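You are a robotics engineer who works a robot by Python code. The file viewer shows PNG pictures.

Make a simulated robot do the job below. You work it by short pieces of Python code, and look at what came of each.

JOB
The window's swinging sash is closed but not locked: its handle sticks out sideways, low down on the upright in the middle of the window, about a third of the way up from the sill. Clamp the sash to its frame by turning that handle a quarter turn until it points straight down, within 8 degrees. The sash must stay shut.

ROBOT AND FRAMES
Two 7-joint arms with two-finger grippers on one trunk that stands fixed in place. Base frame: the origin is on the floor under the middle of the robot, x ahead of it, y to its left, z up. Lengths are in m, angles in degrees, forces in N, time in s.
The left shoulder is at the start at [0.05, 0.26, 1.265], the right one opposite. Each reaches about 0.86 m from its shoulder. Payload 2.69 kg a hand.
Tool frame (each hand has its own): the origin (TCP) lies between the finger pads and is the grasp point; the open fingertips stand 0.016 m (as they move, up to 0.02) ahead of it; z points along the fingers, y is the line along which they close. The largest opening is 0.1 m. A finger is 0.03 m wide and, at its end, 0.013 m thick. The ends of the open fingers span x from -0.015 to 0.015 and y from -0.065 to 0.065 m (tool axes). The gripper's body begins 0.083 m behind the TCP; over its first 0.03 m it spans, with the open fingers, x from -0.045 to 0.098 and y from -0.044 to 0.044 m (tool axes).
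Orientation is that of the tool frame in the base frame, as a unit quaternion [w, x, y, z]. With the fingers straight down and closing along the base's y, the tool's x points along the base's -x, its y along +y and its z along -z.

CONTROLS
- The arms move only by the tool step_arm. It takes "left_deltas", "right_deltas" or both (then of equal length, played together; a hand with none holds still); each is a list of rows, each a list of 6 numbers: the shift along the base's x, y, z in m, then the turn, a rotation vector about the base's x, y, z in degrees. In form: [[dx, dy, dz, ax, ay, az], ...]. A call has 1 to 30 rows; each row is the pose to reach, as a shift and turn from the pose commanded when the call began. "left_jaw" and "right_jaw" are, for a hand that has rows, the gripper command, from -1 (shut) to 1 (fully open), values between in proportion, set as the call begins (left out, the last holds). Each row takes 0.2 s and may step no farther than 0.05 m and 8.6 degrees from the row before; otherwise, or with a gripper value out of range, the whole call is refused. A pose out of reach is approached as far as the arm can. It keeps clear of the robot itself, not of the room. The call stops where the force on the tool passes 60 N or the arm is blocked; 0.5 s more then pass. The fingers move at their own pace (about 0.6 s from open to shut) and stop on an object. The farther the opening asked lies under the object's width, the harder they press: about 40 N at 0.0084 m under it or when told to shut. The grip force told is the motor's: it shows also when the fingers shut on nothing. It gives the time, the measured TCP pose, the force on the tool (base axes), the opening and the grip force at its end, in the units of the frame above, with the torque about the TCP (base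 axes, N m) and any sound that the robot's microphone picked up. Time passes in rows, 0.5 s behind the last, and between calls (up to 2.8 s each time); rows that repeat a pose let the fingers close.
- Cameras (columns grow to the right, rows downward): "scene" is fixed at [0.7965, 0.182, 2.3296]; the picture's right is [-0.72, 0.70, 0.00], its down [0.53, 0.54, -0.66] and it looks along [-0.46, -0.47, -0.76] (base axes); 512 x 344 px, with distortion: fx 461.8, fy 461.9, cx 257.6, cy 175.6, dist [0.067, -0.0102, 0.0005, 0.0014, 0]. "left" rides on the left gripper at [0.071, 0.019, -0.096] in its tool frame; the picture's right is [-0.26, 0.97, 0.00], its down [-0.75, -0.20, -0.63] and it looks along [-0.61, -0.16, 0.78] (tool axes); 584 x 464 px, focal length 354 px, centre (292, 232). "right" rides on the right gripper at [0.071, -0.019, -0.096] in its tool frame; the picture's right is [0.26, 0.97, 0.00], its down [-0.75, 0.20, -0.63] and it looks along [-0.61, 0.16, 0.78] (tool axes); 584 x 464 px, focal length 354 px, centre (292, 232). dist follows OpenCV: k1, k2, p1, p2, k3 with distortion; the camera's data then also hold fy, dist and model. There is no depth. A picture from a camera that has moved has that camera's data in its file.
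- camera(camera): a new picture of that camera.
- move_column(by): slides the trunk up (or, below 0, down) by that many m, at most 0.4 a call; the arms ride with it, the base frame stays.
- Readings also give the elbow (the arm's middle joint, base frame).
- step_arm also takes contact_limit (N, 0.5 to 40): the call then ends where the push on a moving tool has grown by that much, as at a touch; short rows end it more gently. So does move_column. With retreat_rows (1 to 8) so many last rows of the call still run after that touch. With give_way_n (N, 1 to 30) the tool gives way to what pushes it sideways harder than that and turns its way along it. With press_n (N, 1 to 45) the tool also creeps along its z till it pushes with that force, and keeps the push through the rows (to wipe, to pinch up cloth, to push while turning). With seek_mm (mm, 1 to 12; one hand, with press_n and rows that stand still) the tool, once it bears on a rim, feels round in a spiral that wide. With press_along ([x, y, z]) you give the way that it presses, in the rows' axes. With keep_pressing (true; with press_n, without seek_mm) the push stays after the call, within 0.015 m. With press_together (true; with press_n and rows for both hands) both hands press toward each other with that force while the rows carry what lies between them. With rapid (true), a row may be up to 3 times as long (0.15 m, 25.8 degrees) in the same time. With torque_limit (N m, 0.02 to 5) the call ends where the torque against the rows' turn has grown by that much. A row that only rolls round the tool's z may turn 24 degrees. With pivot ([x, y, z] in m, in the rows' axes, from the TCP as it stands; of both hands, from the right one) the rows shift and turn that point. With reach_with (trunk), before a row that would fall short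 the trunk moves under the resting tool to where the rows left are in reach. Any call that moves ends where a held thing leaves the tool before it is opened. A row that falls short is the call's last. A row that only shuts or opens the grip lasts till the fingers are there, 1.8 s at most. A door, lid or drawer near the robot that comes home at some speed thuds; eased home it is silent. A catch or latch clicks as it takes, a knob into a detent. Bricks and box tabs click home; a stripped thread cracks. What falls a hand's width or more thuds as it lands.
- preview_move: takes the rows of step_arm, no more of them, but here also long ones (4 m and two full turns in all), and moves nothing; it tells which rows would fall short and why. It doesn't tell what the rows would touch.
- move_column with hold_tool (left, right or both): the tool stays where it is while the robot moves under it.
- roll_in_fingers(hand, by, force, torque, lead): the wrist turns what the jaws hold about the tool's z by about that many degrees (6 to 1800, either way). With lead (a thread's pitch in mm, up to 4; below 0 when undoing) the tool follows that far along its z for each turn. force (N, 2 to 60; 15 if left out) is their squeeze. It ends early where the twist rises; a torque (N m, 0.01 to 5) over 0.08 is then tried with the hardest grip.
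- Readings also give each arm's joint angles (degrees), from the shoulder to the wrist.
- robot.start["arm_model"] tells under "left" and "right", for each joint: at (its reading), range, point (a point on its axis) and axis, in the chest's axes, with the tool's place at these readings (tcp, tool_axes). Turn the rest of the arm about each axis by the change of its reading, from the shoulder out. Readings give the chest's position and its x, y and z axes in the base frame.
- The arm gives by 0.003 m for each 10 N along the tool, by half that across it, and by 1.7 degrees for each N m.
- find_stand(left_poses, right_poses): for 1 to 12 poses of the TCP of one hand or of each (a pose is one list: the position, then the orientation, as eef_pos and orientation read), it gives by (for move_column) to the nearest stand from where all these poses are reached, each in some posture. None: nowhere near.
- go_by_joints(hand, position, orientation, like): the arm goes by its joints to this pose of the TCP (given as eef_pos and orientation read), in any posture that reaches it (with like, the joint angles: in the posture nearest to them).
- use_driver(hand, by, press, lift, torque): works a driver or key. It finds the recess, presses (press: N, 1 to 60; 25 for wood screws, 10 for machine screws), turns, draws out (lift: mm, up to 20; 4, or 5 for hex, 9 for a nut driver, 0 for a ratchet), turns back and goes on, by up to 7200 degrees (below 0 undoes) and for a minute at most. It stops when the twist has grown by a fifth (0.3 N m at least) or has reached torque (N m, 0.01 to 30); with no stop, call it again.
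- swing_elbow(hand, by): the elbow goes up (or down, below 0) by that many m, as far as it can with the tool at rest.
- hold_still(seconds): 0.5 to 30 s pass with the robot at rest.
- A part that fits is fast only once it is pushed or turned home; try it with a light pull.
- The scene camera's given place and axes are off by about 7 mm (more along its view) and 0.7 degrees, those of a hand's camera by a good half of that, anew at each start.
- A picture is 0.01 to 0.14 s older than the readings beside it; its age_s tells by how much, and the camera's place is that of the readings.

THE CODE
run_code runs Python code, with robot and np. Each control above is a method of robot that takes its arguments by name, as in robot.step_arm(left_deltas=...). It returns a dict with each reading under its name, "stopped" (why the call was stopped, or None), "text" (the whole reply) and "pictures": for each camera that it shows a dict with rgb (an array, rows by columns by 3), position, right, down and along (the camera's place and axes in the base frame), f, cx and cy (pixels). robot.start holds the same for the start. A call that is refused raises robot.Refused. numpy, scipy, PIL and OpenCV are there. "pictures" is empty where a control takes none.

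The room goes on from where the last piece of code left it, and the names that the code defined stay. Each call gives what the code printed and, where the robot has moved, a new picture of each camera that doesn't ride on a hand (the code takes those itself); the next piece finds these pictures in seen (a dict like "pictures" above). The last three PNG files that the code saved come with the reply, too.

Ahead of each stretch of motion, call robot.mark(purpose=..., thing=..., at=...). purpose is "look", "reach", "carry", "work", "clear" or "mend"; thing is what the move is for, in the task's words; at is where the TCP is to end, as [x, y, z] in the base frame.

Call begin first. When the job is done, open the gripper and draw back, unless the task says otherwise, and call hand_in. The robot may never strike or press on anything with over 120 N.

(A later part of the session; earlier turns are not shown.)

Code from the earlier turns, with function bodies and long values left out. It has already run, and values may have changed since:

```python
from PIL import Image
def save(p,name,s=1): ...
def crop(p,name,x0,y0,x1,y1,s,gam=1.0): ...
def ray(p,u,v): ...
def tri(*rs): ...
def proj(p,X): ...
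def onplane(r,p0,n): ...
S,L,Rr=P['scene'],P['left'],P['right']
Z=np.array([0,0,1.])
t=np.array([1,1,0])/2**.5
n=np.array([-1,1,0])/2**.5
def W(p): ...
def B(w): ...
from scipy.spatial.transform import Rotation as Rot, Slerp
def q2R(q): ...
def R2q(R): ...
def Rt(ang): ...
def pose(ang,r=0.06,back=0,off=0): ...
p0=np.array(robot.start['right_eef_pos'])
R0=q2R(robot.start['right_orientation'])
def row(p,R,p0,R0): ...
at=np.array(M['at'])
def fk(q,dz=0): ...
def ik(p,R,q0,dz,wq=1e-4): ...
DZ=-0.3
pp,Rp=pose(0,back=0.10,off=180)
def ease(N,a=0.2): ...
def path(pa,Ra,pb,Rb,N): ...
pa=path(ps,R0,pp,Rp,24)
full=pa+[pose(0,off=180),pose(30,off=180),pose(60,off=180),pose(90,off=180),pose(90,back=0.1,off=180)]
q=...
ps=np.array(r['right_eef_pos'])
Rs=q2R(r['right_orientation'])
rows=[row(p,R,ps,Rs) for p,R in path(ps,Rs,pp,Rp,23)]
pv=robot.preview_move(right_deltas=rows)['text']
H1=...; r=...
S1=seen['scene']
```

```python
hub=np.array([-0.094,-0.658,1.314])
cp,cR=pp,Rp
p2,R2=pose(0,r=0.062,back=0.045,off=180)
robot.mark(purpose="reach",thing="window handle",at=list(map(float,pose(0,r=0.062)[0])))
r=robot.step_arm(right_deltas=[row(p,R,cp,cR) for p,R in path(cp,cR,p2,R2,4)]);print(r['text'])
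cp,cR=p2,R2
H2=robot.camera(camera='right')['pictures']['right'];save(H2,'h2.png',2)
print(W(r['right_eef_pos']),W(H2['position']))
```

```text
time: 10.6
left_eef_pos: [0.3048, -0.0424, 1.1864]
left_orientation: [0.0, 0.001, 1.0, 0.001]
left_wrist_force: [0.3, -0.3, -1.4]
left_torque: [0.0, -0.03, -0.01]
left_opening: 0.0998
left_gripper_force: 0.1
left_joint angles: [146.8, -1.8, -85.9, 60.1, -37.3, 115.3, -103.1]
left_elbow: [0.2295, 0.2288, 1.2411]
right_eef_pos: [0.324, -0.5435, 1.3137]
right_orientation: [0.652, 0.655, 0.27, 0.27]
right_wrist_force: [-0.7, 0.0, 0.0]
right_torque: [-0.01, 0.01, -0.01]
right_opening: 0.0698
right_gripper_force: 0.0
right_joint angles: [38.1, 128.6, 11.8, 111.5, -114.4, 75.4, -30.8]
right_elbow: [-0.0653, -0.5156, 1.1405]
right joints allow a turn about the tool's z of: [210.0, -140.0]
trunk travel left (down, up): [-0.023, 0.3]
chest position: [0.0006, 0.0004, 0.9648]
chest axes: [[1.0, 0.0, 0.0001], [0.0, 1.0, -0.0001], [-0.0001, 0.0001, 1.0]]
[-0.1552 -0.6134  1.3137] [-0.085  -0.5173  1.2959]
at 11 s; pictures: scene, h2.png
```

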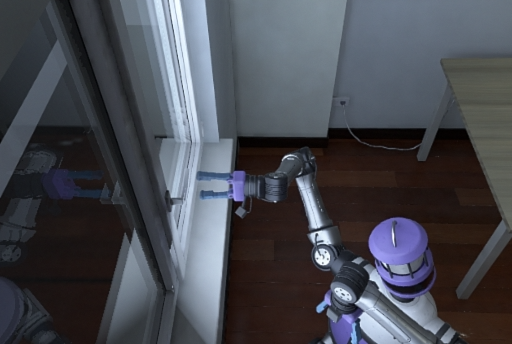

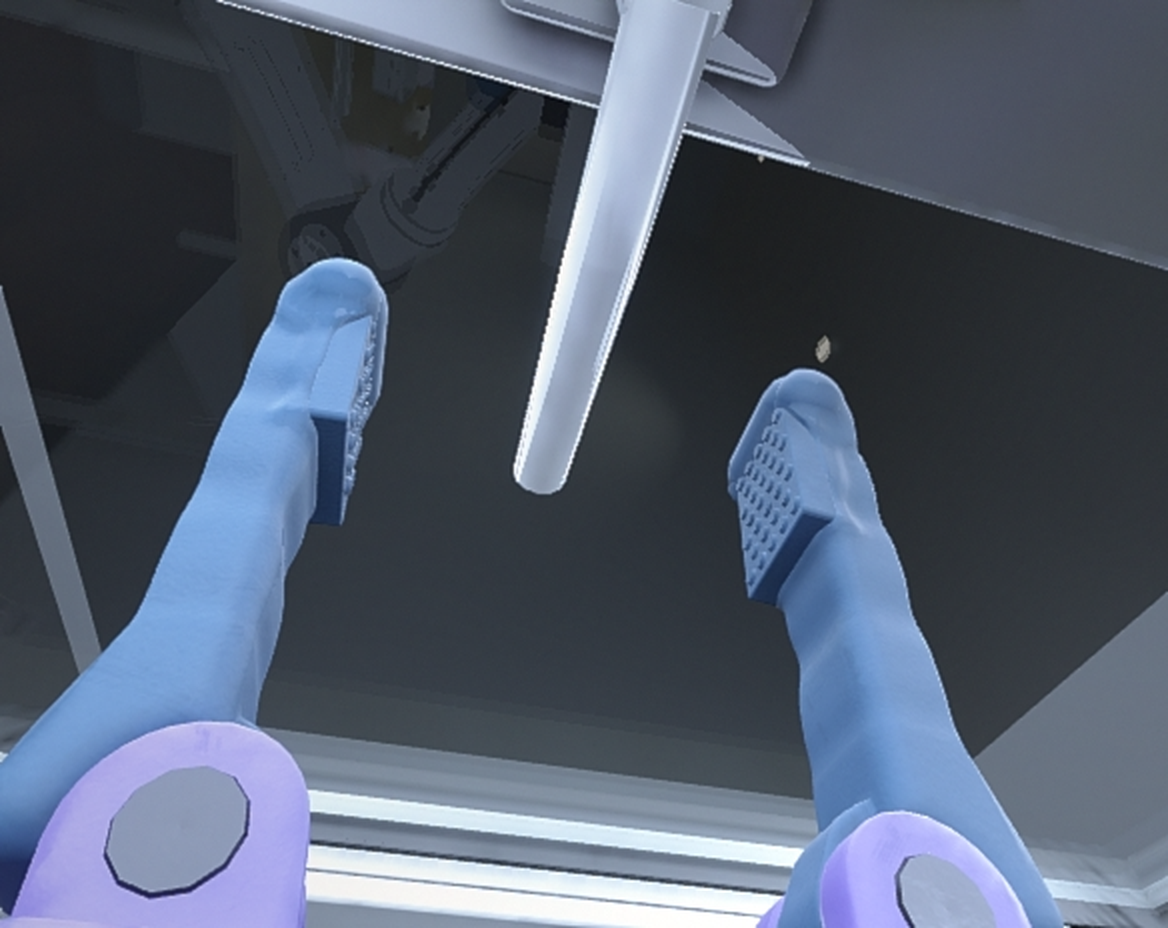

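```python
def T(u1,u2):
    x,e=tri(ray(H1,u1[0]/2,u1[1]/2),ray(H2,u2[0]/2,u2[1]/2));return W(x),e
print('tip',T((555,387),(539,493)),T((536,373),(514,474)),T((578,380),(567,484)))
print('shadow tip',T((770,123),(808,163)),'rose',T((741,55),(775,82)))
for nm,uv in dict(rose_lo=(503,5),rose_hi=(778,80),rose_e=(560,27),rose_e2=(745,81),in0=(220,3),in1=(808,165),in2=(1166,269)).items():
    print(nm,[W(onplane(ray(H2,uv[0]/2,uv[1]/2),B([0,nn,0]),n)) for nn in (-0.69,-0.70,-0.71)])
for nm,uv in dict(topL=(620,15),topR=(718,15),midL=(566,250),midR=(643,260)).items():
    print(nm,[W(onplane(ray(H2,uv[0]/2,uv[1]/2),B([0,nn,0]),n)) for nn in (-0.655,-0.66)])
print('tcp px',proj(H2,r['right_eef_pos'])*2)
e=np.array(r['right_eef_pos'])
for s in (-1,1): print(proj(H2,e+s*Z*0.035-n*0.016)*2,proj(H2,e+s*Z*0.042-n*0.018+t*0.008)*2)
crop(H2,'c2.png',230,0,430,100,6,0.8)
```

```text
tip (array([-0.2137, -0.6645,  1.3161]), [0.0002, 0.0002]) (array([-0.2129, -0.6695,  1.3087]), [0.0, 0.0]) (array([-0.21  , -0.6662,  1.3232]), [0.0001, 0.0001])
shadow tip (array([-0.1257, -0.7195,  1.3691]), [0.0001, 0.0001]) rose (array([-0.1079, -0.707 ,  1.3487]), [0.0003, 0.0003])
rose_lo [array([-0.1072, -0.69  ,  1.2839]), array([-0.1085, -0.7   ,  1.2832]), array([-0.1098, -0.71  ,  1.2825])]
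rose_hi [array([-0.1056, -0.69  ,  1.3444]), array([-0.1068, -0.7   ,  1.3472]), array([-0.108, -0.71 ,  1.35 ])]
rose_e [array([-0.108 , -0.69  ,  1.2962]), array([-0.1093, -0.7   ,  1.2962]), array([-0.1107, -0.71  ,  1.2962])]
rose_e2 [array([-0.1076, -0.69  ,  1.3375]), array([-0.1089, -0.7   ,  1.3399]), array([-0.1102, -0.71  ,  1.3423])]
in0 [array([-0.1217, -0.69  ,  1.2276]), array([-0.1238, -0.7   ,  1.2236]), array([-0.1259, -0.71  ,  1.2196])]
in1 [array([-0.1202, -0.69  ,  1.3586]), array([-0.1222, -0.7   ,  1.3623]), array([-0.1243, -0.71  ,  1.3659])]
in2 [array([-0.1203, -0.69  ,  1.4584]), array([-0.1223, -0.7   ,  1.4678]), array([-0.1244, -0.71  ,  1.4773])]
topL [array([-0.0992, -0.655 ,  1.3053]), array([-0.0997, -0.66  ,  1.3057])]
topR [array([-0.0951, -0.655 ,  1.321 ]), array([-0.0954, -0.66  ,  1.3219])]
midL [array([-0.1404, -0.655 ,  1.3062]), array([-0.1424, -0.66  ,  1.3066])]
midR [array([-0.1385, -0.655 ,  1.3218]), array([-0.1404, -0.66  ,  1.3228])]
tcp px [582.316  439.0584]
[394.034  345.4693] [359.8481 291.2026]
[756.4229 426.3523] [805.1431 395.1212]
at 11 s; pictures: c2.png
```

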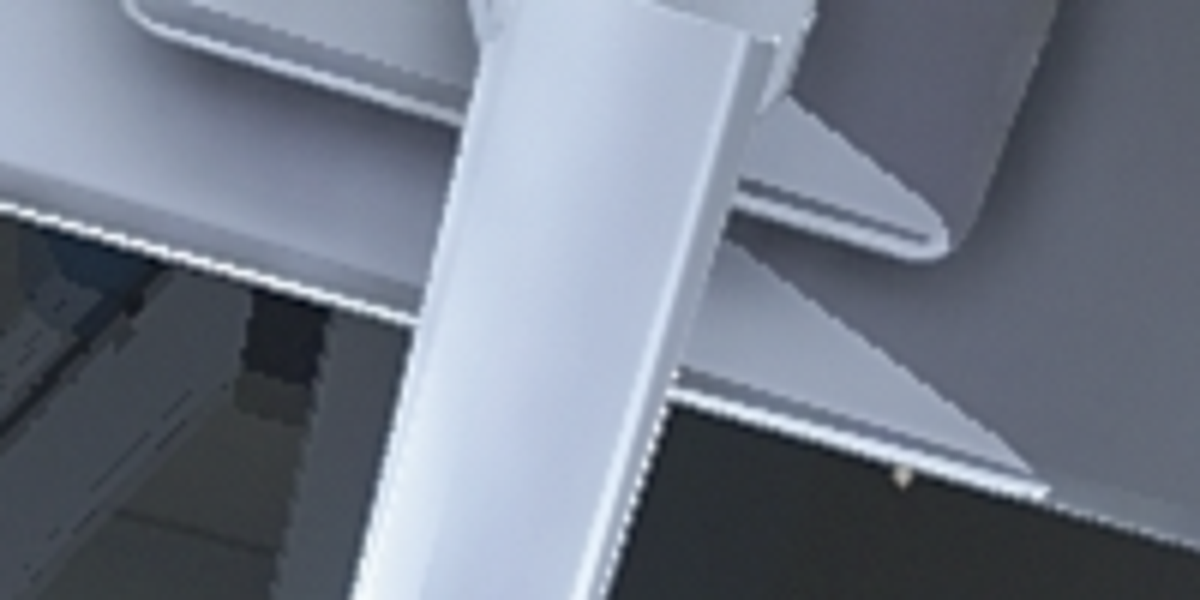

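```python
hub=np.array([-0.095,-0.668,1.315]);RG=0.072
p3,R3=pose(0,r=RG,off=180)
robot.mark(purpose="reach",thing="window handle",at=list(map(float,p3)))
r=robot.step_arm(right_deltas=[row(p,R,cp,cR) for p,R in path(cp,cR,p3,R3,5)],right_jaw=-0.2)
def brief(r): print(r['stopped'],'tcpW',W(r['right_eef_pos']),'rotW',W(np.degrees((q2R(r['right_orientation'])*Rt(180).inv()).as_rotvec())),'F',W(r['right_wrist_force']),'T',W(r['right_torque']),'open',r['right_opening'],r['right_gripper_force'])
brief(r);cp,cR=p3,R3
if r['stopped'] is None and np.linalg.norm(r['right_wrist_force'])<4:
    r=robot.step_arm(right_deltas=[[0]*6],right_jaw=-1);brief(r);print(r['text'])
H3=robot.camera(camera='right')['pictures']['right'];save(H3,'h3.png',2)
turn=[row(*pose(90*s,r=RG,off=180),cp,cR) for s in ease(20)]
print(robot.preview_move(right_deltas=turn)['text'])
```

```text
None tcpW [-0.1678 -0.6677  1.3142] rotW [ 0.2246 -0.093  -0.1031] F [ 0.0707 -0.9192  0.3   ] T [0.0071 0.0071 0.04  ] open 0.0401 0.2
None tcpW [-0.1669 -0.6671  1.3185] rotW [-0.2736 -0.2373 -0.134 ] F [-0.3536  0.0707  7.4   ] T [0.0212 0.0778 0.05  ] open 0.01 39.9
time: 12.7
left_eef_pos: [0.3051, -0.0433, 1.1865]
left_orientation: [0.0, 0.001, 1.0, 0.0]
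left_wrist_force: [0.6, -1.2, 0.5]
left_mean force: [-0.15, 0.29, -0.02]
left_torque: [-0.02, -0.01, -0.01]
left_opening: 0.0998
left_gripper_force: 0.0
left_joint angles: [146.8, -1.8, -85.9, 60.2, -37.3, 115.2, -103.1]
left_elbow: [0.2295, 0.2288, 1.2411]
right_eef_pos: [0.3537, -0.5897, 1.3185]
right_orientation: [0.655, 0.653, 0.268, 0.272]
right_wrist_force: [-0.3, -0.2, 7.4]
right_mean force: [0.2, -0.2, 2.8]
right_torque: [-0.04, 0.07, 0.05]
right_opening: 0.01
right_gripper_force: 39.9
right_joint angles: [34.4, 125.8, 9.5, 104.7, -118.6, 69.3, -33.7]
right_elbow: [-0.0418, -0.5214, 1.1372]
right joints allow a turn about the tool's z of: [220.0, -150.0]
trunk travel left (down, up): [-0.023, 0.3]
chest position: [0.0003, 0.0009, 0.9649]
chest axes: [[1.0, 0.0, 0.0005], [0.0, 1.0, -0.0007], [-0.0005, 0.0007, 1.0]]
every row is in reach
at 13 s; pictures: scene, h3.png
```

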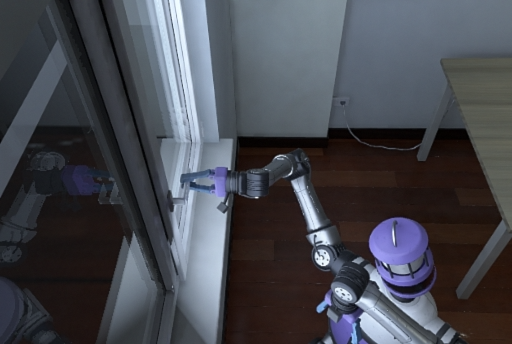

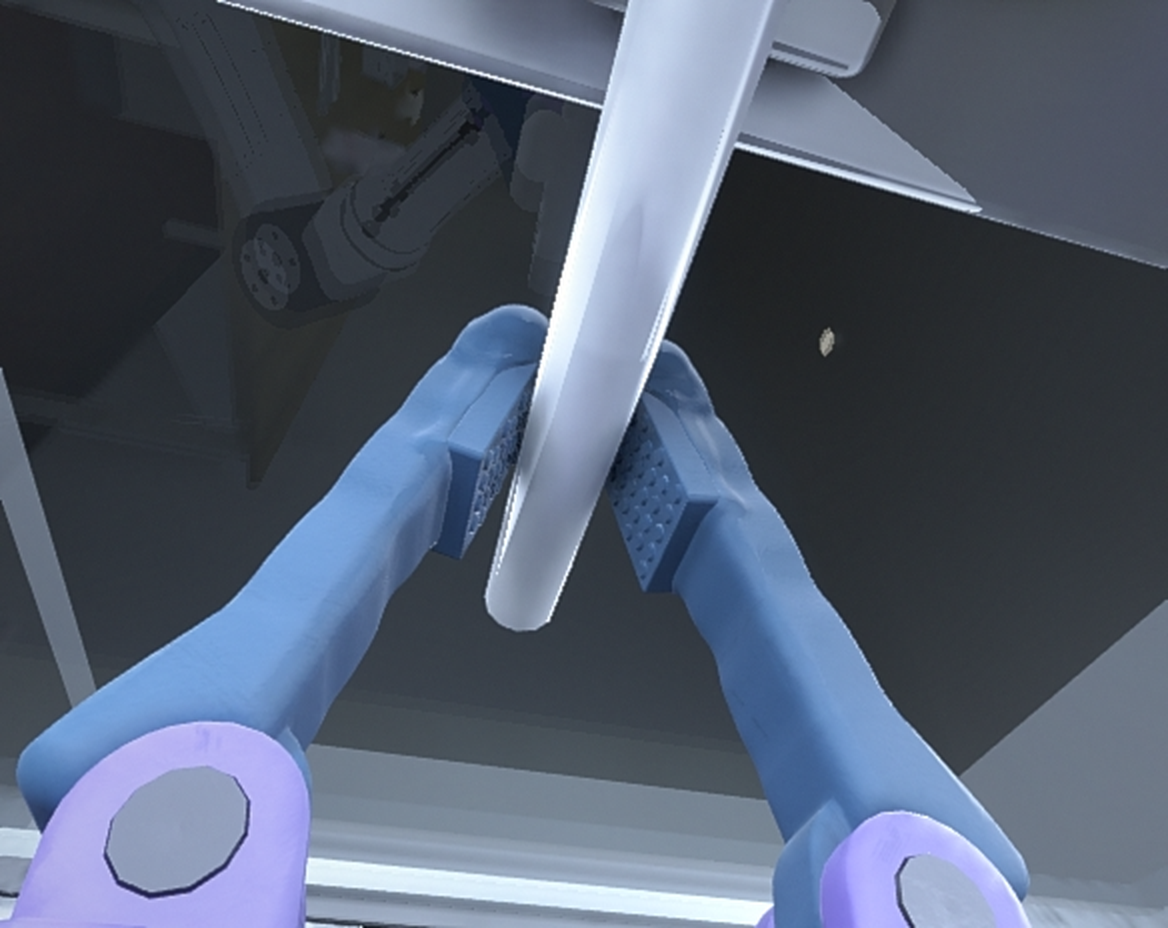

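```python
print(W(onplane(ray(S1,155+(200-30)/9-.5,155+(413-12)/9-.5),[0,0,1.3185],Z)))
x,e=tri(ray(H1,555/2,387/2),ray(H2,539/2,493/2),ray(H3,520/2,631/2));print('tip',W(x),e)
x,e=tri(ray(H1,741/2,55/2),ray(H2,775/2,82/2),ray(H3,856/2,74/2));print('rose',W(x),e)
S3=seen['scene']
crop(S3,'c1.png',155,160,245,220,13,0.8)
for w in [(-0.167,-0.667,1.3185),(-0.167,-0.584,1.3185),(-0.095,-0.69,1.3185)]:
    print((proj(S3,B(w))+.5-[155,160])*13)
```

```text
[-0.0955 -0.68    1.3185]
tip [-0.208  -0.6567  1.3155] [0.0008, 0.0009, 0.0009]
rose [-0.1062 -0.6886  1.3443] [0.0006, 0.0008, 0.0008]
[348.3211 260.0389]
[723.792  264.2996]
[198.2565 515.9154]
at 13 s; pictures: c1.png
```

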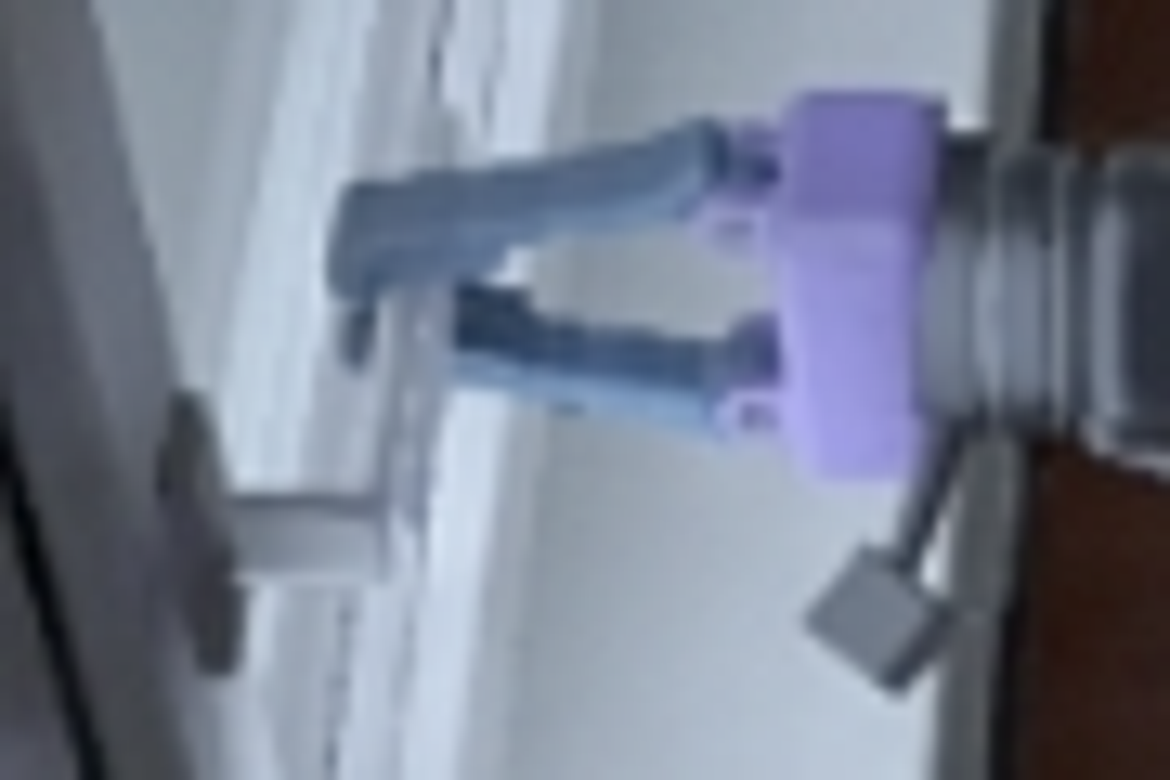

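```python
def cr(p,x0,y0,x1,y1,s): return np.array(Image.fromarray(p['rgb'][y0:y1,x0:x1].astype('uint8')).resize(((x1-x0)*s,(y1-y0)*s),Image.BICUBIC))
Image.fromarray(np.vstack([cr(S1,145,180,215,220,12),cr(S3,145,180,215,220,12)])).save('cmp.png')
def edge(p):
    g=p['rgb'].astype(float).mean(2);out=[]
    for y,x in [(150,155),(160,158),(170,161),(180,164)]:
        v=[]
        for yy in range(y-4,y+5):
            a=g[yy,x-6:x+10];d=np.clip(np.diff(a),0,None);k=d.argmax();sl=slice(max(k-2,0),k+3)
            v.append(x-6+(np.arange(len(d))[sl]*d[sl]).sum()/d[sl].sum())
        out.append(np.mean(v))
    return np.array(out)
for p in (S,S1,S3): print(edge(p))
```

```text
[159.2341 159.0942 161.5269 164.0091]
[159.168  159.0939 161.5468 164.0482]
[159.5469 161.1364 163.56   166.1729]
at 13 s; pictures: cmp.png
```

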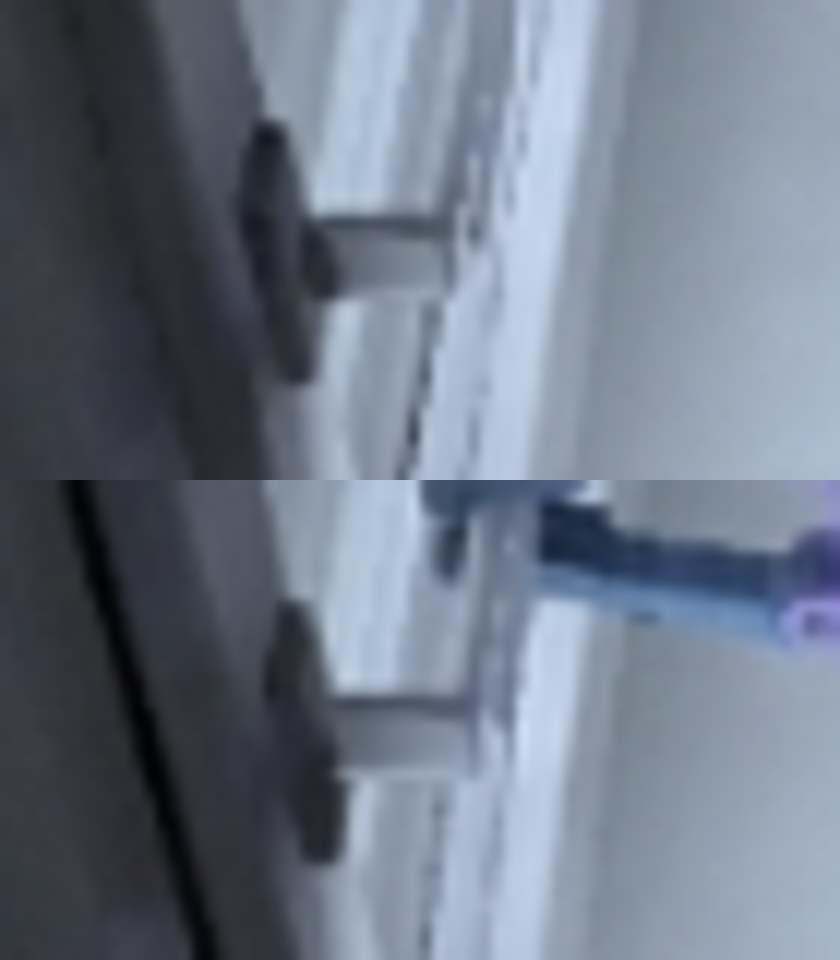

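```python
hub=np.array([-0.095,-0.676,1.318])
p4,R4=pose(0,r=RG,off=180)
robot.mark(purpose="work",thing="window handle (press the sash against its frame)",at=list(map(float,p4)))
r=robot.step_arm(right_deltas=[row(p,R,cp,cR) for p,R in path(cp,cR,p4,R4,5)],contact_limit=15)
brief(r);print(r['text'])
S4=robot.camera(camera='scene')['pictures']['scene'];print(edge(S4))
H4=robot.camera(camera='right')['pictures']['right'];save(H4,'h4.png',1.5)
Image.fromarray(np.vstack([cr(S1,145,165,215,220,9),cr(S4,145,165,215,220,9)])).save('cmp.png')
```

```text
None tcpW [-0.1667 -0.6705  1.3177] rotW [ 0.2246 -0.093  -0.1031] F [-1.2728 11.0309 -5.3   ] T [ 0.0071  0.0495 -0.02  ] open 0.01 39.9
time: 14.0
left_eef_pos: [0.3046, -0.0433, 1.1869]
left_orientation: [0.001, 0.001, 1.0, 0.0]
left_wrist_force: [0.5, 0.6, -0.4]
left_torque: [0.0, 0.03, 0.0]
left_opening: 0.0998
left_gripper_force: 0.0
left_joint angles: [146.8, -1.8, -85.9, 60.1, -37.3, 115.3, -103.2]
left_elbow: [0.2295, 0.2288, 1.2411]
right_eef_pos: [0.3563, -0.592, 1.3177]
right_orientation: [0.652, 0.655, 0.27, 0.27]
right_wrist_force: [-8.7, 6.9, -5.3]
right_torque: [-0.03, 0.04, -0.02]
right_opening: 0.01
right_gripper_force: 39.9
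right_joint angles: [33.2, 126.0, 9.7, 103.6, -118.3, 68.8, -33.9]
right_elbow: [-0.042, -0.5256, 1.1375]
right joints allow a turn about the tool's z of: [220.0, -140.0]
trunk travel left (down, up): [-0.023, 0.3]
chest position: [-0.001, 0.0001, 0.9641]
chest axes: [[1.0, 0.0, 0.0011], [0.0, 1.0, -0.0006], [-0.0011, 0.0006, 1.0]]
[159.2156 159.103  161.5704 164.0205]
at 14 s; pictures: scene, h4.png, cmp.png
```

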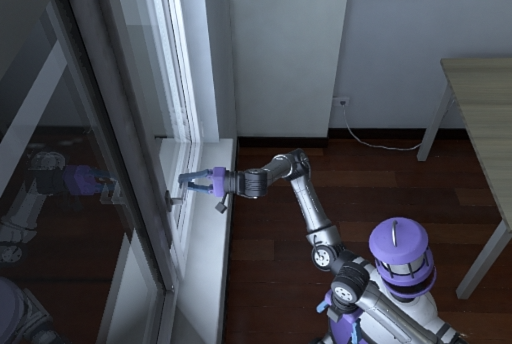

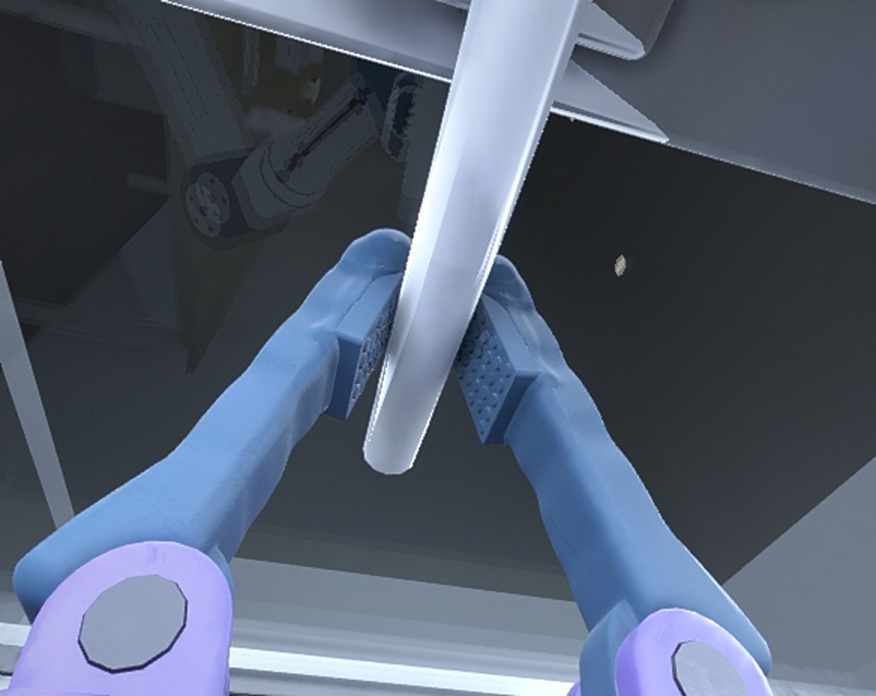

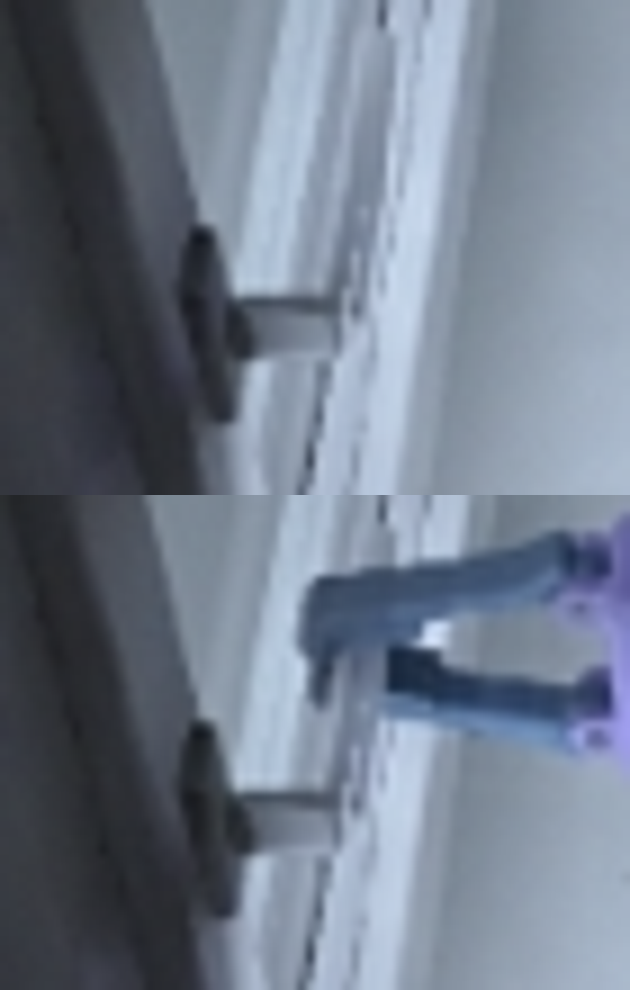

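```python
cp,cR=p4,R4
p5,R5=pose(90,r=RG,off=180)
robot.mark(purpose="work",thing="window handle",at=list(map(float,p5)))
turn=[row(*pose(90*s,r=RG,off=180),cp,cR) for s in ease(22,0.12)]
r=robot.step_arm(right_deltas=turn,contact_limit=38)
brief(r);print(r['text'])
S5=robot.camera(camera='scene')['pictures']['scene'];print(edge(S5))
H5=robot.camera(camera='right')['pictures']['right'];save(H5,'h5.png',2)
crop(S5,'c1.png',150,170,250,245,10,0.8)
```

```text
None tcpW [-0.1071 -0.6722  1.2472] rotW [ -0.6629 -88.4899  -1.0578] F [-25.8801   9.051   -0.1   ] T [ 0.1061  1.0536 -0.14  ] open 0.0132 39.5
time: 19.3
left_eef_pos: [0.3017, -0.0449, 1.1874]
left_orientation: [0.002, 0.001, 1.0, 0.001]
left_wrist_force: [-0.4, -0.6, -0.8]
left_torque: [-0.03, -0.04, 0.02]
left_opening: 0.0998
left_gripper_force: 0.1
left_joint angles: [146.8, -1.8, -85.9, 60.1, -37.3, 115.3, -103.2]
left_elbow: [0.2304, 0.2284, 1.2433]
right_eef_pos: [0.3996, -0.5511, 1.2472]
right_orientation: [0.285, 0.656, -0.269, 0.646]
right_wrist_force: [-24.7, -11.9, -0.1]
right_torque: [-0.67, 0.82, -0.14]
right_opening: 0.0132
right_gripper_force: 39.5
right_joint angles: [18.7, 113.5, 23.8, 115.5, -133.7, 83.3, 63.4]
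right_elbow: [0.0231, -0.5571, 1.1029]
right joints allow a turn about the tool's z of: [110.0, -260.0]
trunk travel left (down, up): [-0.023, 0.3]
chest position: [-0.0014, -0.0016, 0.9659]
chest axes: [[1.0, 0.0, 0.0035], [0.0, 1.0, 0.0019], [-0.0035, -0.0019, 1.0]]
[159.2077 159.1152 161.6108 164.0441]
at 19 s; pictures: scene, h5.png, c1.png
```

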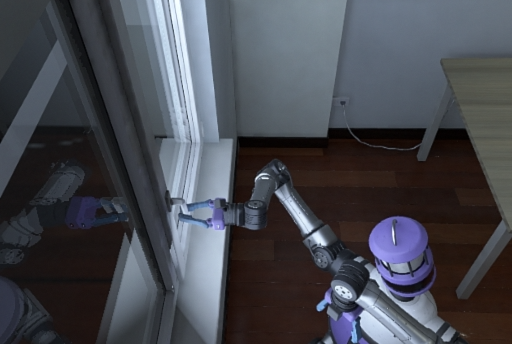

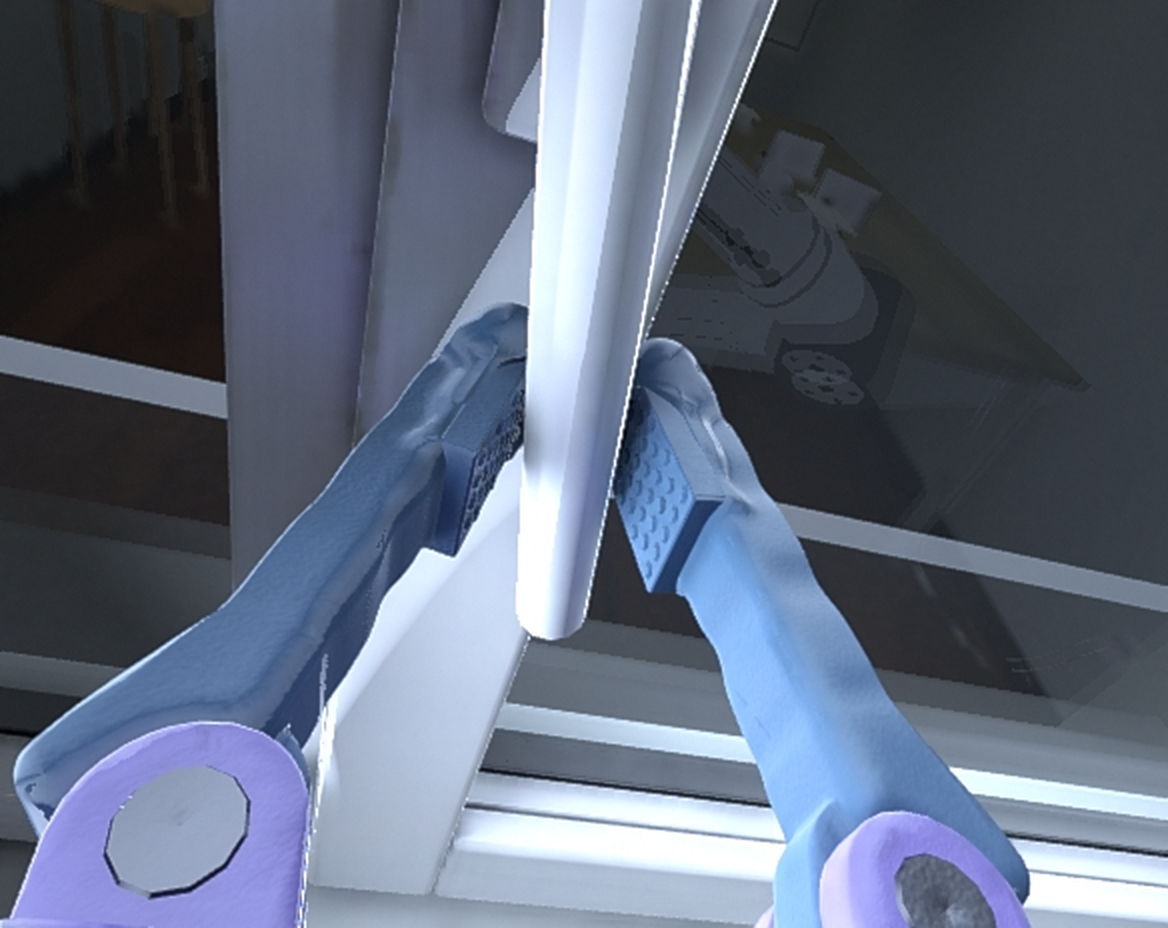

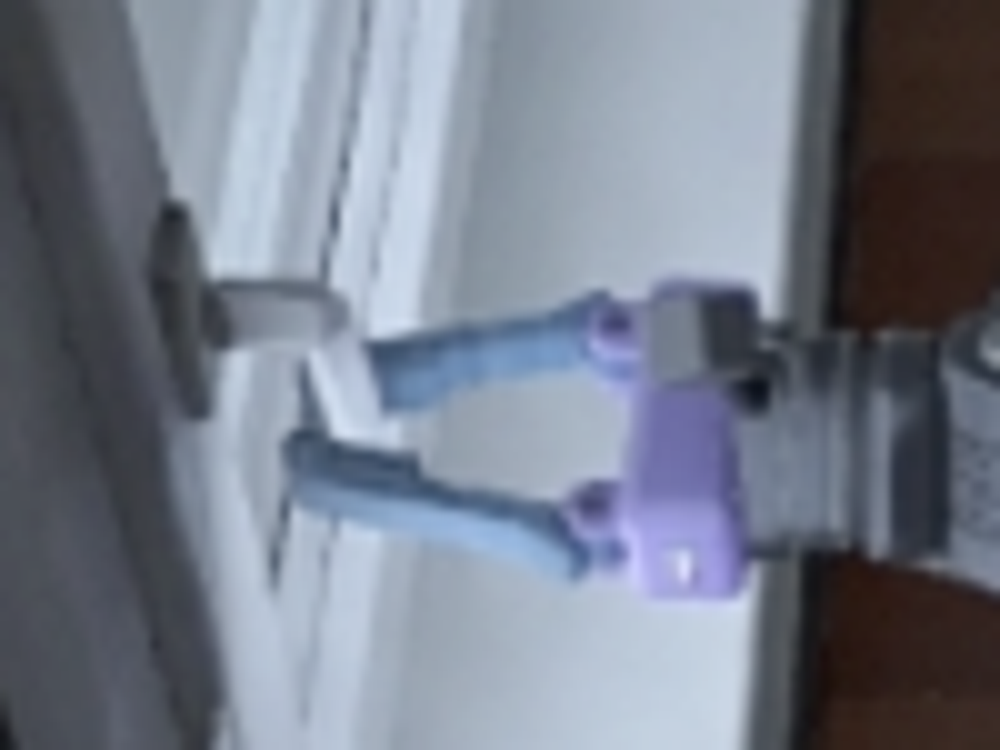

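```python
def wp(H,uv,nn): return W(onplane(ray(H,uv[0]/2,uv[1]/2),B([0,nn,0]),n))
def ang(H,a,b,nn):
    A,Bq=wp(H,a,nn),wp(H,b,nn);d=Bq-A;return round(np.degrees(np.arctan2(-d[0],-d[2])),1),A,Bq
print('lever L',ang(H5,(544,2),(517,600),-0.664));print('lever R',ang(H5,(700,2),(588,610),-0.664))
print('stile out',ang(H5,(400,2),(355,430),-0.715));print('stile in',ang(H5,(777,2),(470,800),-0.715))
print('start lever',ang(H3,(626,2),(486,590),-0.659)[0],ang(H3,(785,2),(554,612),-0.659)[0])
```

```text
lever L (np.float64(11.3), array([-0.0845, -0.664 ,  1.3078]), array([-0.1033, -0.664 ,  1.2134]))
lever R (np.float64(9.9), array([-0.1002, -0.664 ,  1.3124]), array([-0.1172, -0.664 ,  1.2141]))
stile out (np.float64(0.3), array([-0.0618, -0.715 ,  1.2953]), array([-0.0622, -0.715 ,  1.2042]))
stile in (np.float64(0.5), array([-0.1216, -0.715 ,  1.3127]), array([-0.1242, -0.715 ,  1.0234]))
start lever 91.0 89.6
at 19 s; pictures: none, as the robot has not moved
```

```python
cp,cR=p5,R5
robot.mark(purpose="work",thing="window handle",at=list(map(float,p5)))
rows=[row(pose(90+11*s,r=RG)[0],Rt(180+90+8*s),cp,cR) for s in ease(6)]
r=robot.step_arm(right_deltas=rows,contact_limit=16)
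brief(r);print(r['text'])
S6=robot.camera(camera='scene')['pictures']['scene'];print(edge(S6))
H6=robot.camera(camera='right')['pictures']['right'];save(H6,'h6.png',2)
```

```text
None tcpW [-0.0936 -0.6726  1.2466] rotW [ -0.3753 -96.2101  -1.1202] F [-32.0319  11.243   -3.9   ] T [ 0.1061  1.2233 -0.1   ] open 0.0116 40.1
time: 20.9
left_eef_pos: [0.3017, -0.0452, 1.188]
left_orientation: [0.002, 0.001, 1.0, 0.002]
left_wrist_force: [-0.2, 0.0, -0.7]
left_torque: [0.03, 0.0, 0.01]
left_opening: 0.0998
left_gripper_force: 0.0
left_joint angles: [146.8, -1.8, -85.9, 60.1, -37.3, 115.3, -103.2]
left_elbow: [0.2304, 0.2284, 1.2433]
right_eef_pos: [0.4094, -0.5418, 1.2466]
right_orientation: [0.239, 0.638, -0.312, 0.662]
right_wrist_force: [-30.6, -14.7, -3.9]
right_torque: [-0.79, 0.94, -0.1]
right_opening: 0.0116
right_gripper_force: 40.1
right_joint angles: [14.6, 115.3, 26.5, 115.0, -133.4, 83.6, 73.2]
right_elbow: [0.0312, -0.5548, 1.1126]
right joints allow a turn about the tool's z of: [100.0, -270.0]
trunk travel left (down, up): [-0.023, 0.3]
chest position: [-0.0021, -0.0016, 0.9637]
chest axes: [[1.0, -0.0001, 0.0039], [0.0, 1.0, 0.0031], [-0.0039, -0.0031, 1.0]]
heard: thud
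[159.213  159.1326 161.621  164.038 ]
at 21 s; pictures: scene, h6.png
```

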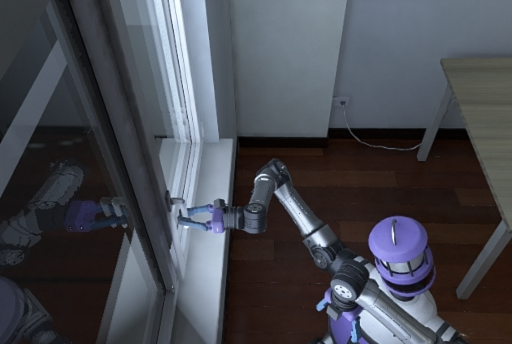

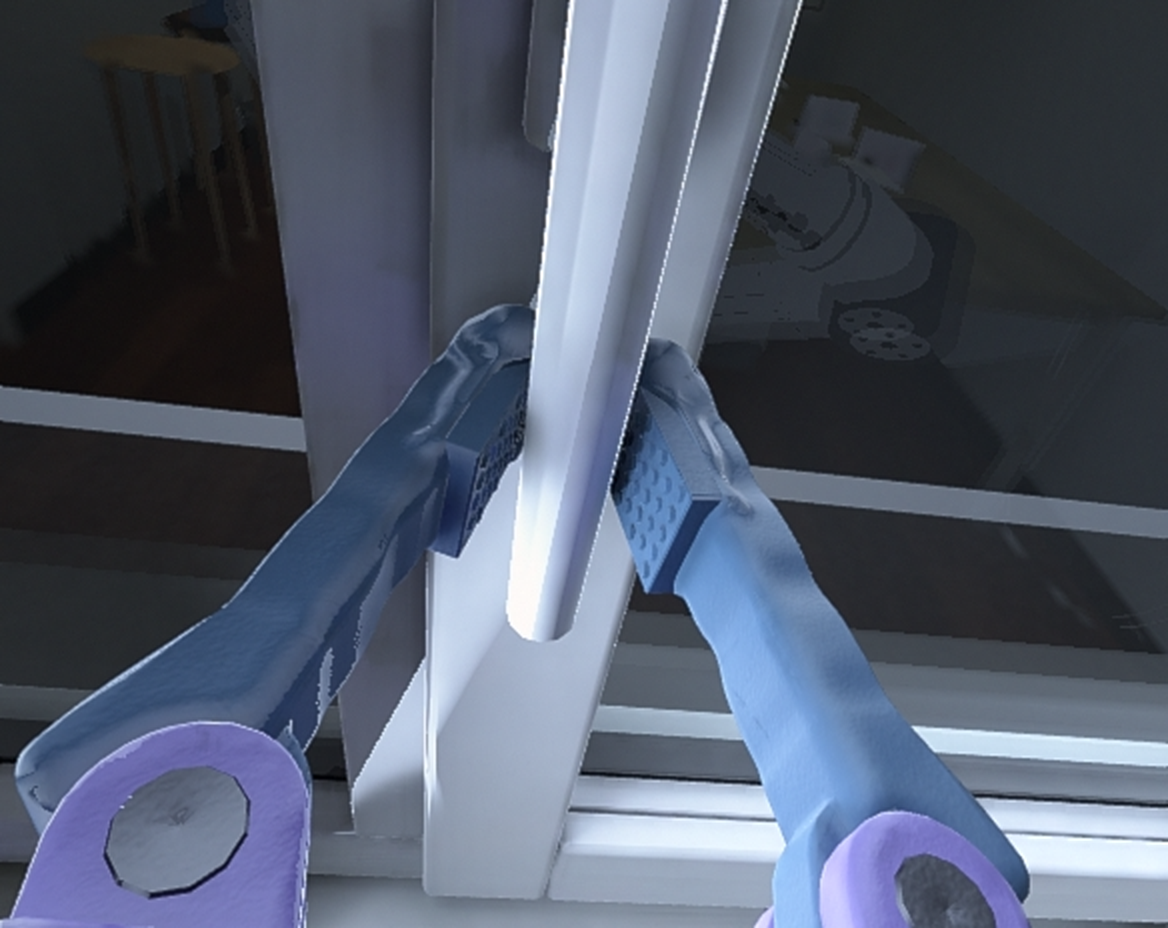

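```python
print('lever L',ang(H6,(568,2),(507,605),-0.664));print('lever R',ang(H6,(727,2),(576,615),-0.664))
print('stile out',ang(H6,(434,2),(424,880),-0.715));print('stile in',ang(H6,(801,2),(548,890),-0.715))
d=np.abs(S6['rgb'].astype(float)-S['rgb'].astype(float)).mean(2)
Image.fromarray(np.clip(d*5,0,255).astype('uint8')).resize((1024,688)).save('diff.png')
```

```text
lever L (np.float64(1.0), array([-0.0819, -0.664 ,  1.3093]), array([-0.0837, -0.664 ,  1.2117]))
lever R (np.float64(-0.6), array([-0.0982, -0.664 ,  1.3117]), array([-0.0971, -0.664 ,  1.2105]))
stile out (np.float64(0.3), array([-0.0609, -0.715 ,  1.3002]), array([-0.0625, -0.715 ,  0.9349]))
stile in (np.float64(0.5), array([-0.1205, -0.715 ,  1.3092]), array([-0.1241, -0.715 ,  0.9289]))
at 21 s; pictures: diff.png
```

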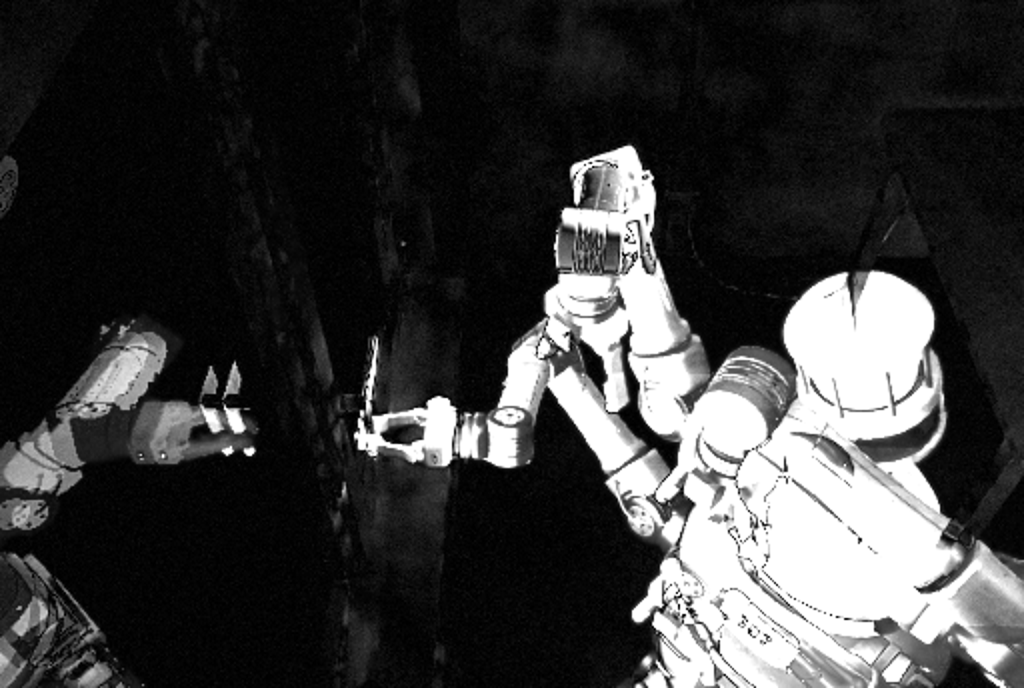

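```python
cp,cR=pose(101,r=RG)[0],Rt(278)
p7,R7=B([-0.0932,-0.668,1.2465]),Rt(270)
robot.mark(purpose="work",thing="window handle (light pull to check the clamp)",at=list(map(float,p7)))
r=robot.step_arm(right_deltas=[row(p,R,cp,cR) for p,R in path(cp,cR,p7,R7,4)])
cp,cR=p7,R7
brief(r);print([l for l in r['text'].split('\n') if 'heard' in l])
print(edge(robot.camera(camera='scene')['pictures']['scene']))
p8=B([-0.0932,-0.56,1.2565])
out=[[0]*6]*2+[row(p,R,cp,cR) for p,R in path(cp,cR,p8,R7,7)]
print(robot.preview_move(right_deltas=out)['text'])
```

```text
None tcpW [-0.0945 -0.672   1.2459] rotW [  0.002  -90.3741  -0.2417] F [-0.4243 -7.0711  1.5   ] T [ 0.0919 -0.0778 -0.05  ] open 0.0082 40.0
[]
[159.1901 159.6095 162.1146 164.5692]
every row is in reach
at 22 s; pictures: scene
```

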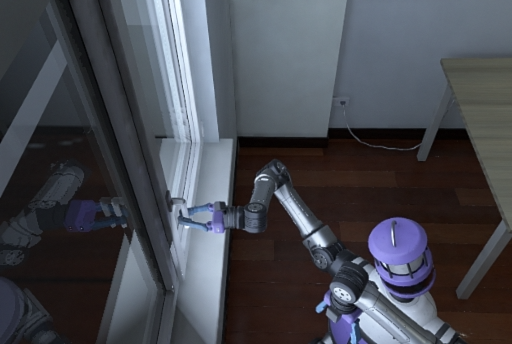

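```python
robot.mark(purpose="clear",thing="window handle",at=list(map(float,p8)))
p7b=B([-0.0932,-0.675,1.2465])
r=robot.step_arm(right_deltas=[row(p,R,cp,cR) for p,R in path(cp,cR,p7b,R7,2)]);brief(r)
cp=p7b
r=robot.step_arm(right_deltas=[[0]*6],right_jaw=0.5);brief(r)
assert r['right_opening']>0.05
r=robot.step_arm(right_deltas=[row(p,R,cp,cR) for p,R in path(cp,cR,p8,R7,7)],right_jaw=1);brief(r);print(r['text'])
cp=p8
S8=robot.camera(camera='scene')['pictures']['scene'];print(edge(S8),edge(S))
H8=robot.camera(camera='right')['pictures']['right'];save(H8,'h8.png',2)
crop(S8,'c1.png',150,170,250,245,10,0.8)
```

```text
None tcpW [-0.0945 -0.6735  1.246 ] rotW [  0.0365 -90.2994  -0.1585] F [-2.4749  3.0406  0.6   ] T [ 0.198   0.0141 -0.04  ] open 0.0077 40.1
None tcpW [-0.0935 -0.6763  1.2472] rotW [  0.1541 -90.1935  -0.1097] F [ 0.7778 -0.6364  0.3   ] T [ 0.0212 -0.0212 -0.02  ] open 0.0752 0.0
None tcpW [-0.0938 -0.5617  1.2562] rotW [ -0.0123 -90.1497  -0.1097] F [ 0.     -0.5657 -0.9   ] T [-0.0283  0.0141  0.03  ] open 0.1 0.1
time: 25.6
left_eef_pos: [0.3055, -0.043, 1.1861]
left_orientation: [0.0, 0.0, 1.0, 0.0]
left_wrist_force: [-0.1, 0.4, -1.0]
left_torque: [0.01, 0.03, -0.01]
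left_opening: 0.0998
left_gripper_force: 0.0
left_joint angles: [146.8, -1.8, -85.9, 60.1, -37.3, 115.3, -103.1]
left_elbow: [0.2286, 0.2294, 1.2406]
right_eef_pos: [0.3309, -0.4635, 1.2562]
right_orientation: [0.27, 0.653, -0.272, 0.653]
right_wrist_force: [0.4, -0.4, -0.9]
right_torque: [-0.03, -0.01, 0.03]
right_opening: 0.1
right_gripper_force: 0.1
right_joint angles: [24.9, 120.3, 31.7, 126.8, -120.3, 95.6, 70.1]
right_elbow: [-0.0102, -0.539, 1.131]
right joints allow a turn about the tool's z of: [110.0, -250.0]
trunk travel left (down, up): [-0.023, 0.3]
chest position: [0.0001, 0.0002, 0.964]
chest axes: [[1.0, 0.0, 0.0], [0.0, 1.0, 0.0], [0.0, 0.0, 1.0]]
[159.2018 159.0958 161.6237 164.0422] [159.2341 159.0942 161.5269 164.0091]
at 26 s; pictures: scene, h8.png, c1.png
```

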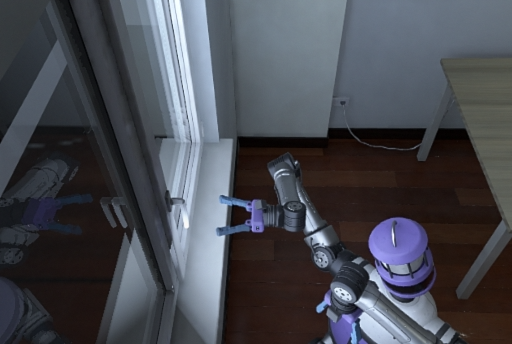

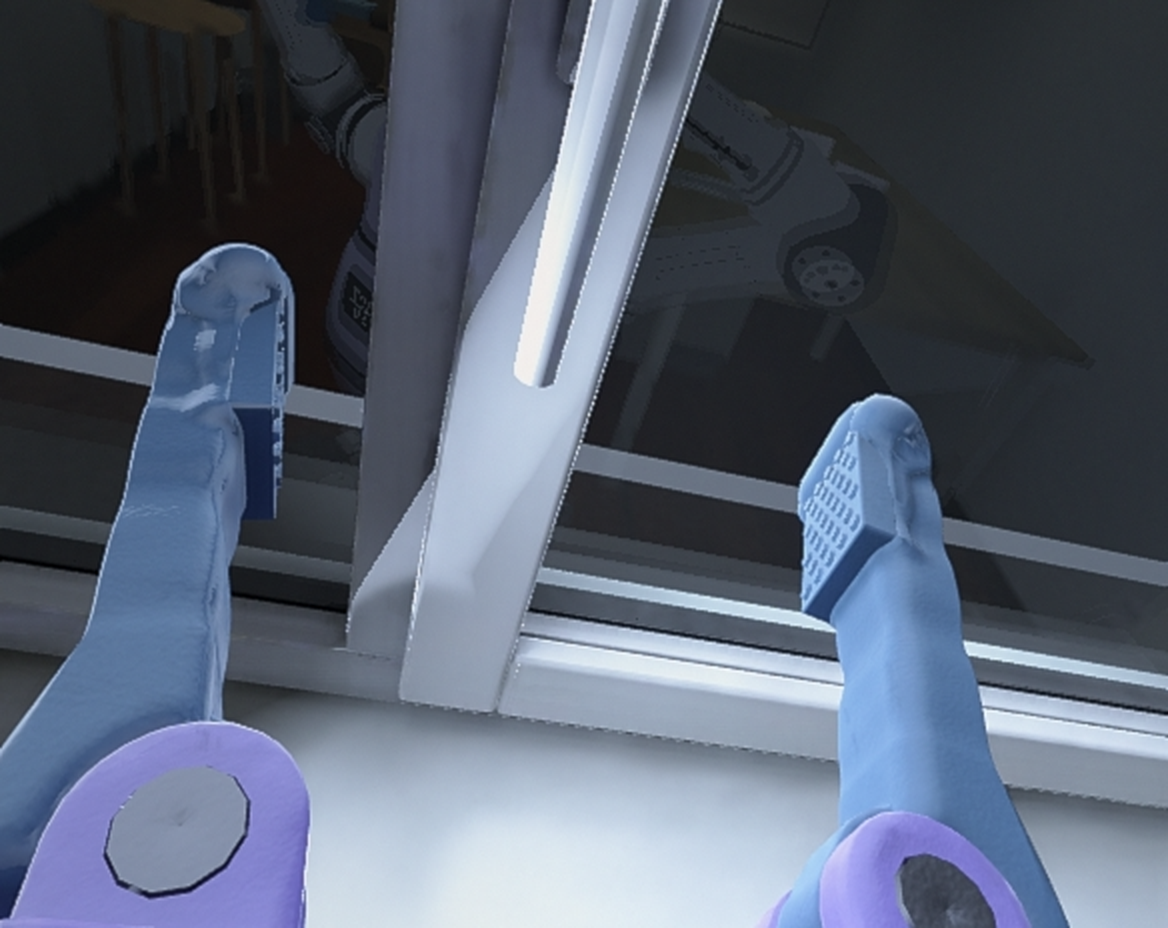

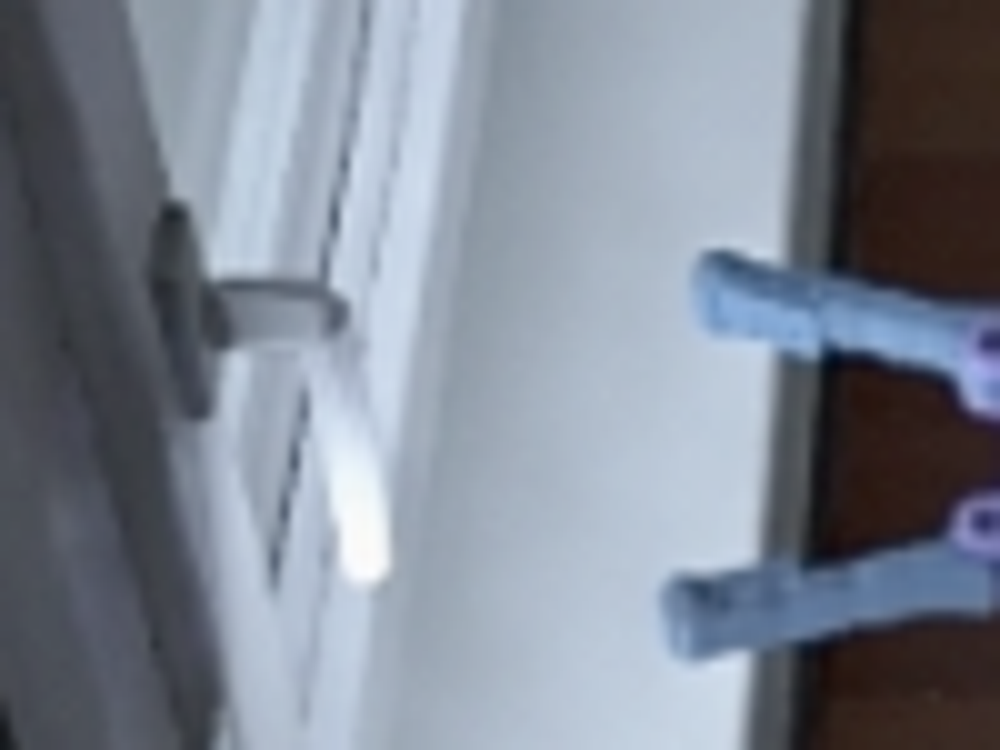

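```python
print('lever',ang(H8,(592,2),(515,372),-0.664)[0],ang(H8,(666,2),(556,380),-0.664)[0])
print('stile',ang(H8,(512,2),(401,690),-0.715)[0],ang(H8,(721,2),(498,708),-0.715)[0])
```

```text
lever 1.3 -0.5
stile 0.4 0.6
at 26 s; pictures: none, as the robot has not moved
```

Request:
hand_in()

```text
Handed in.
```

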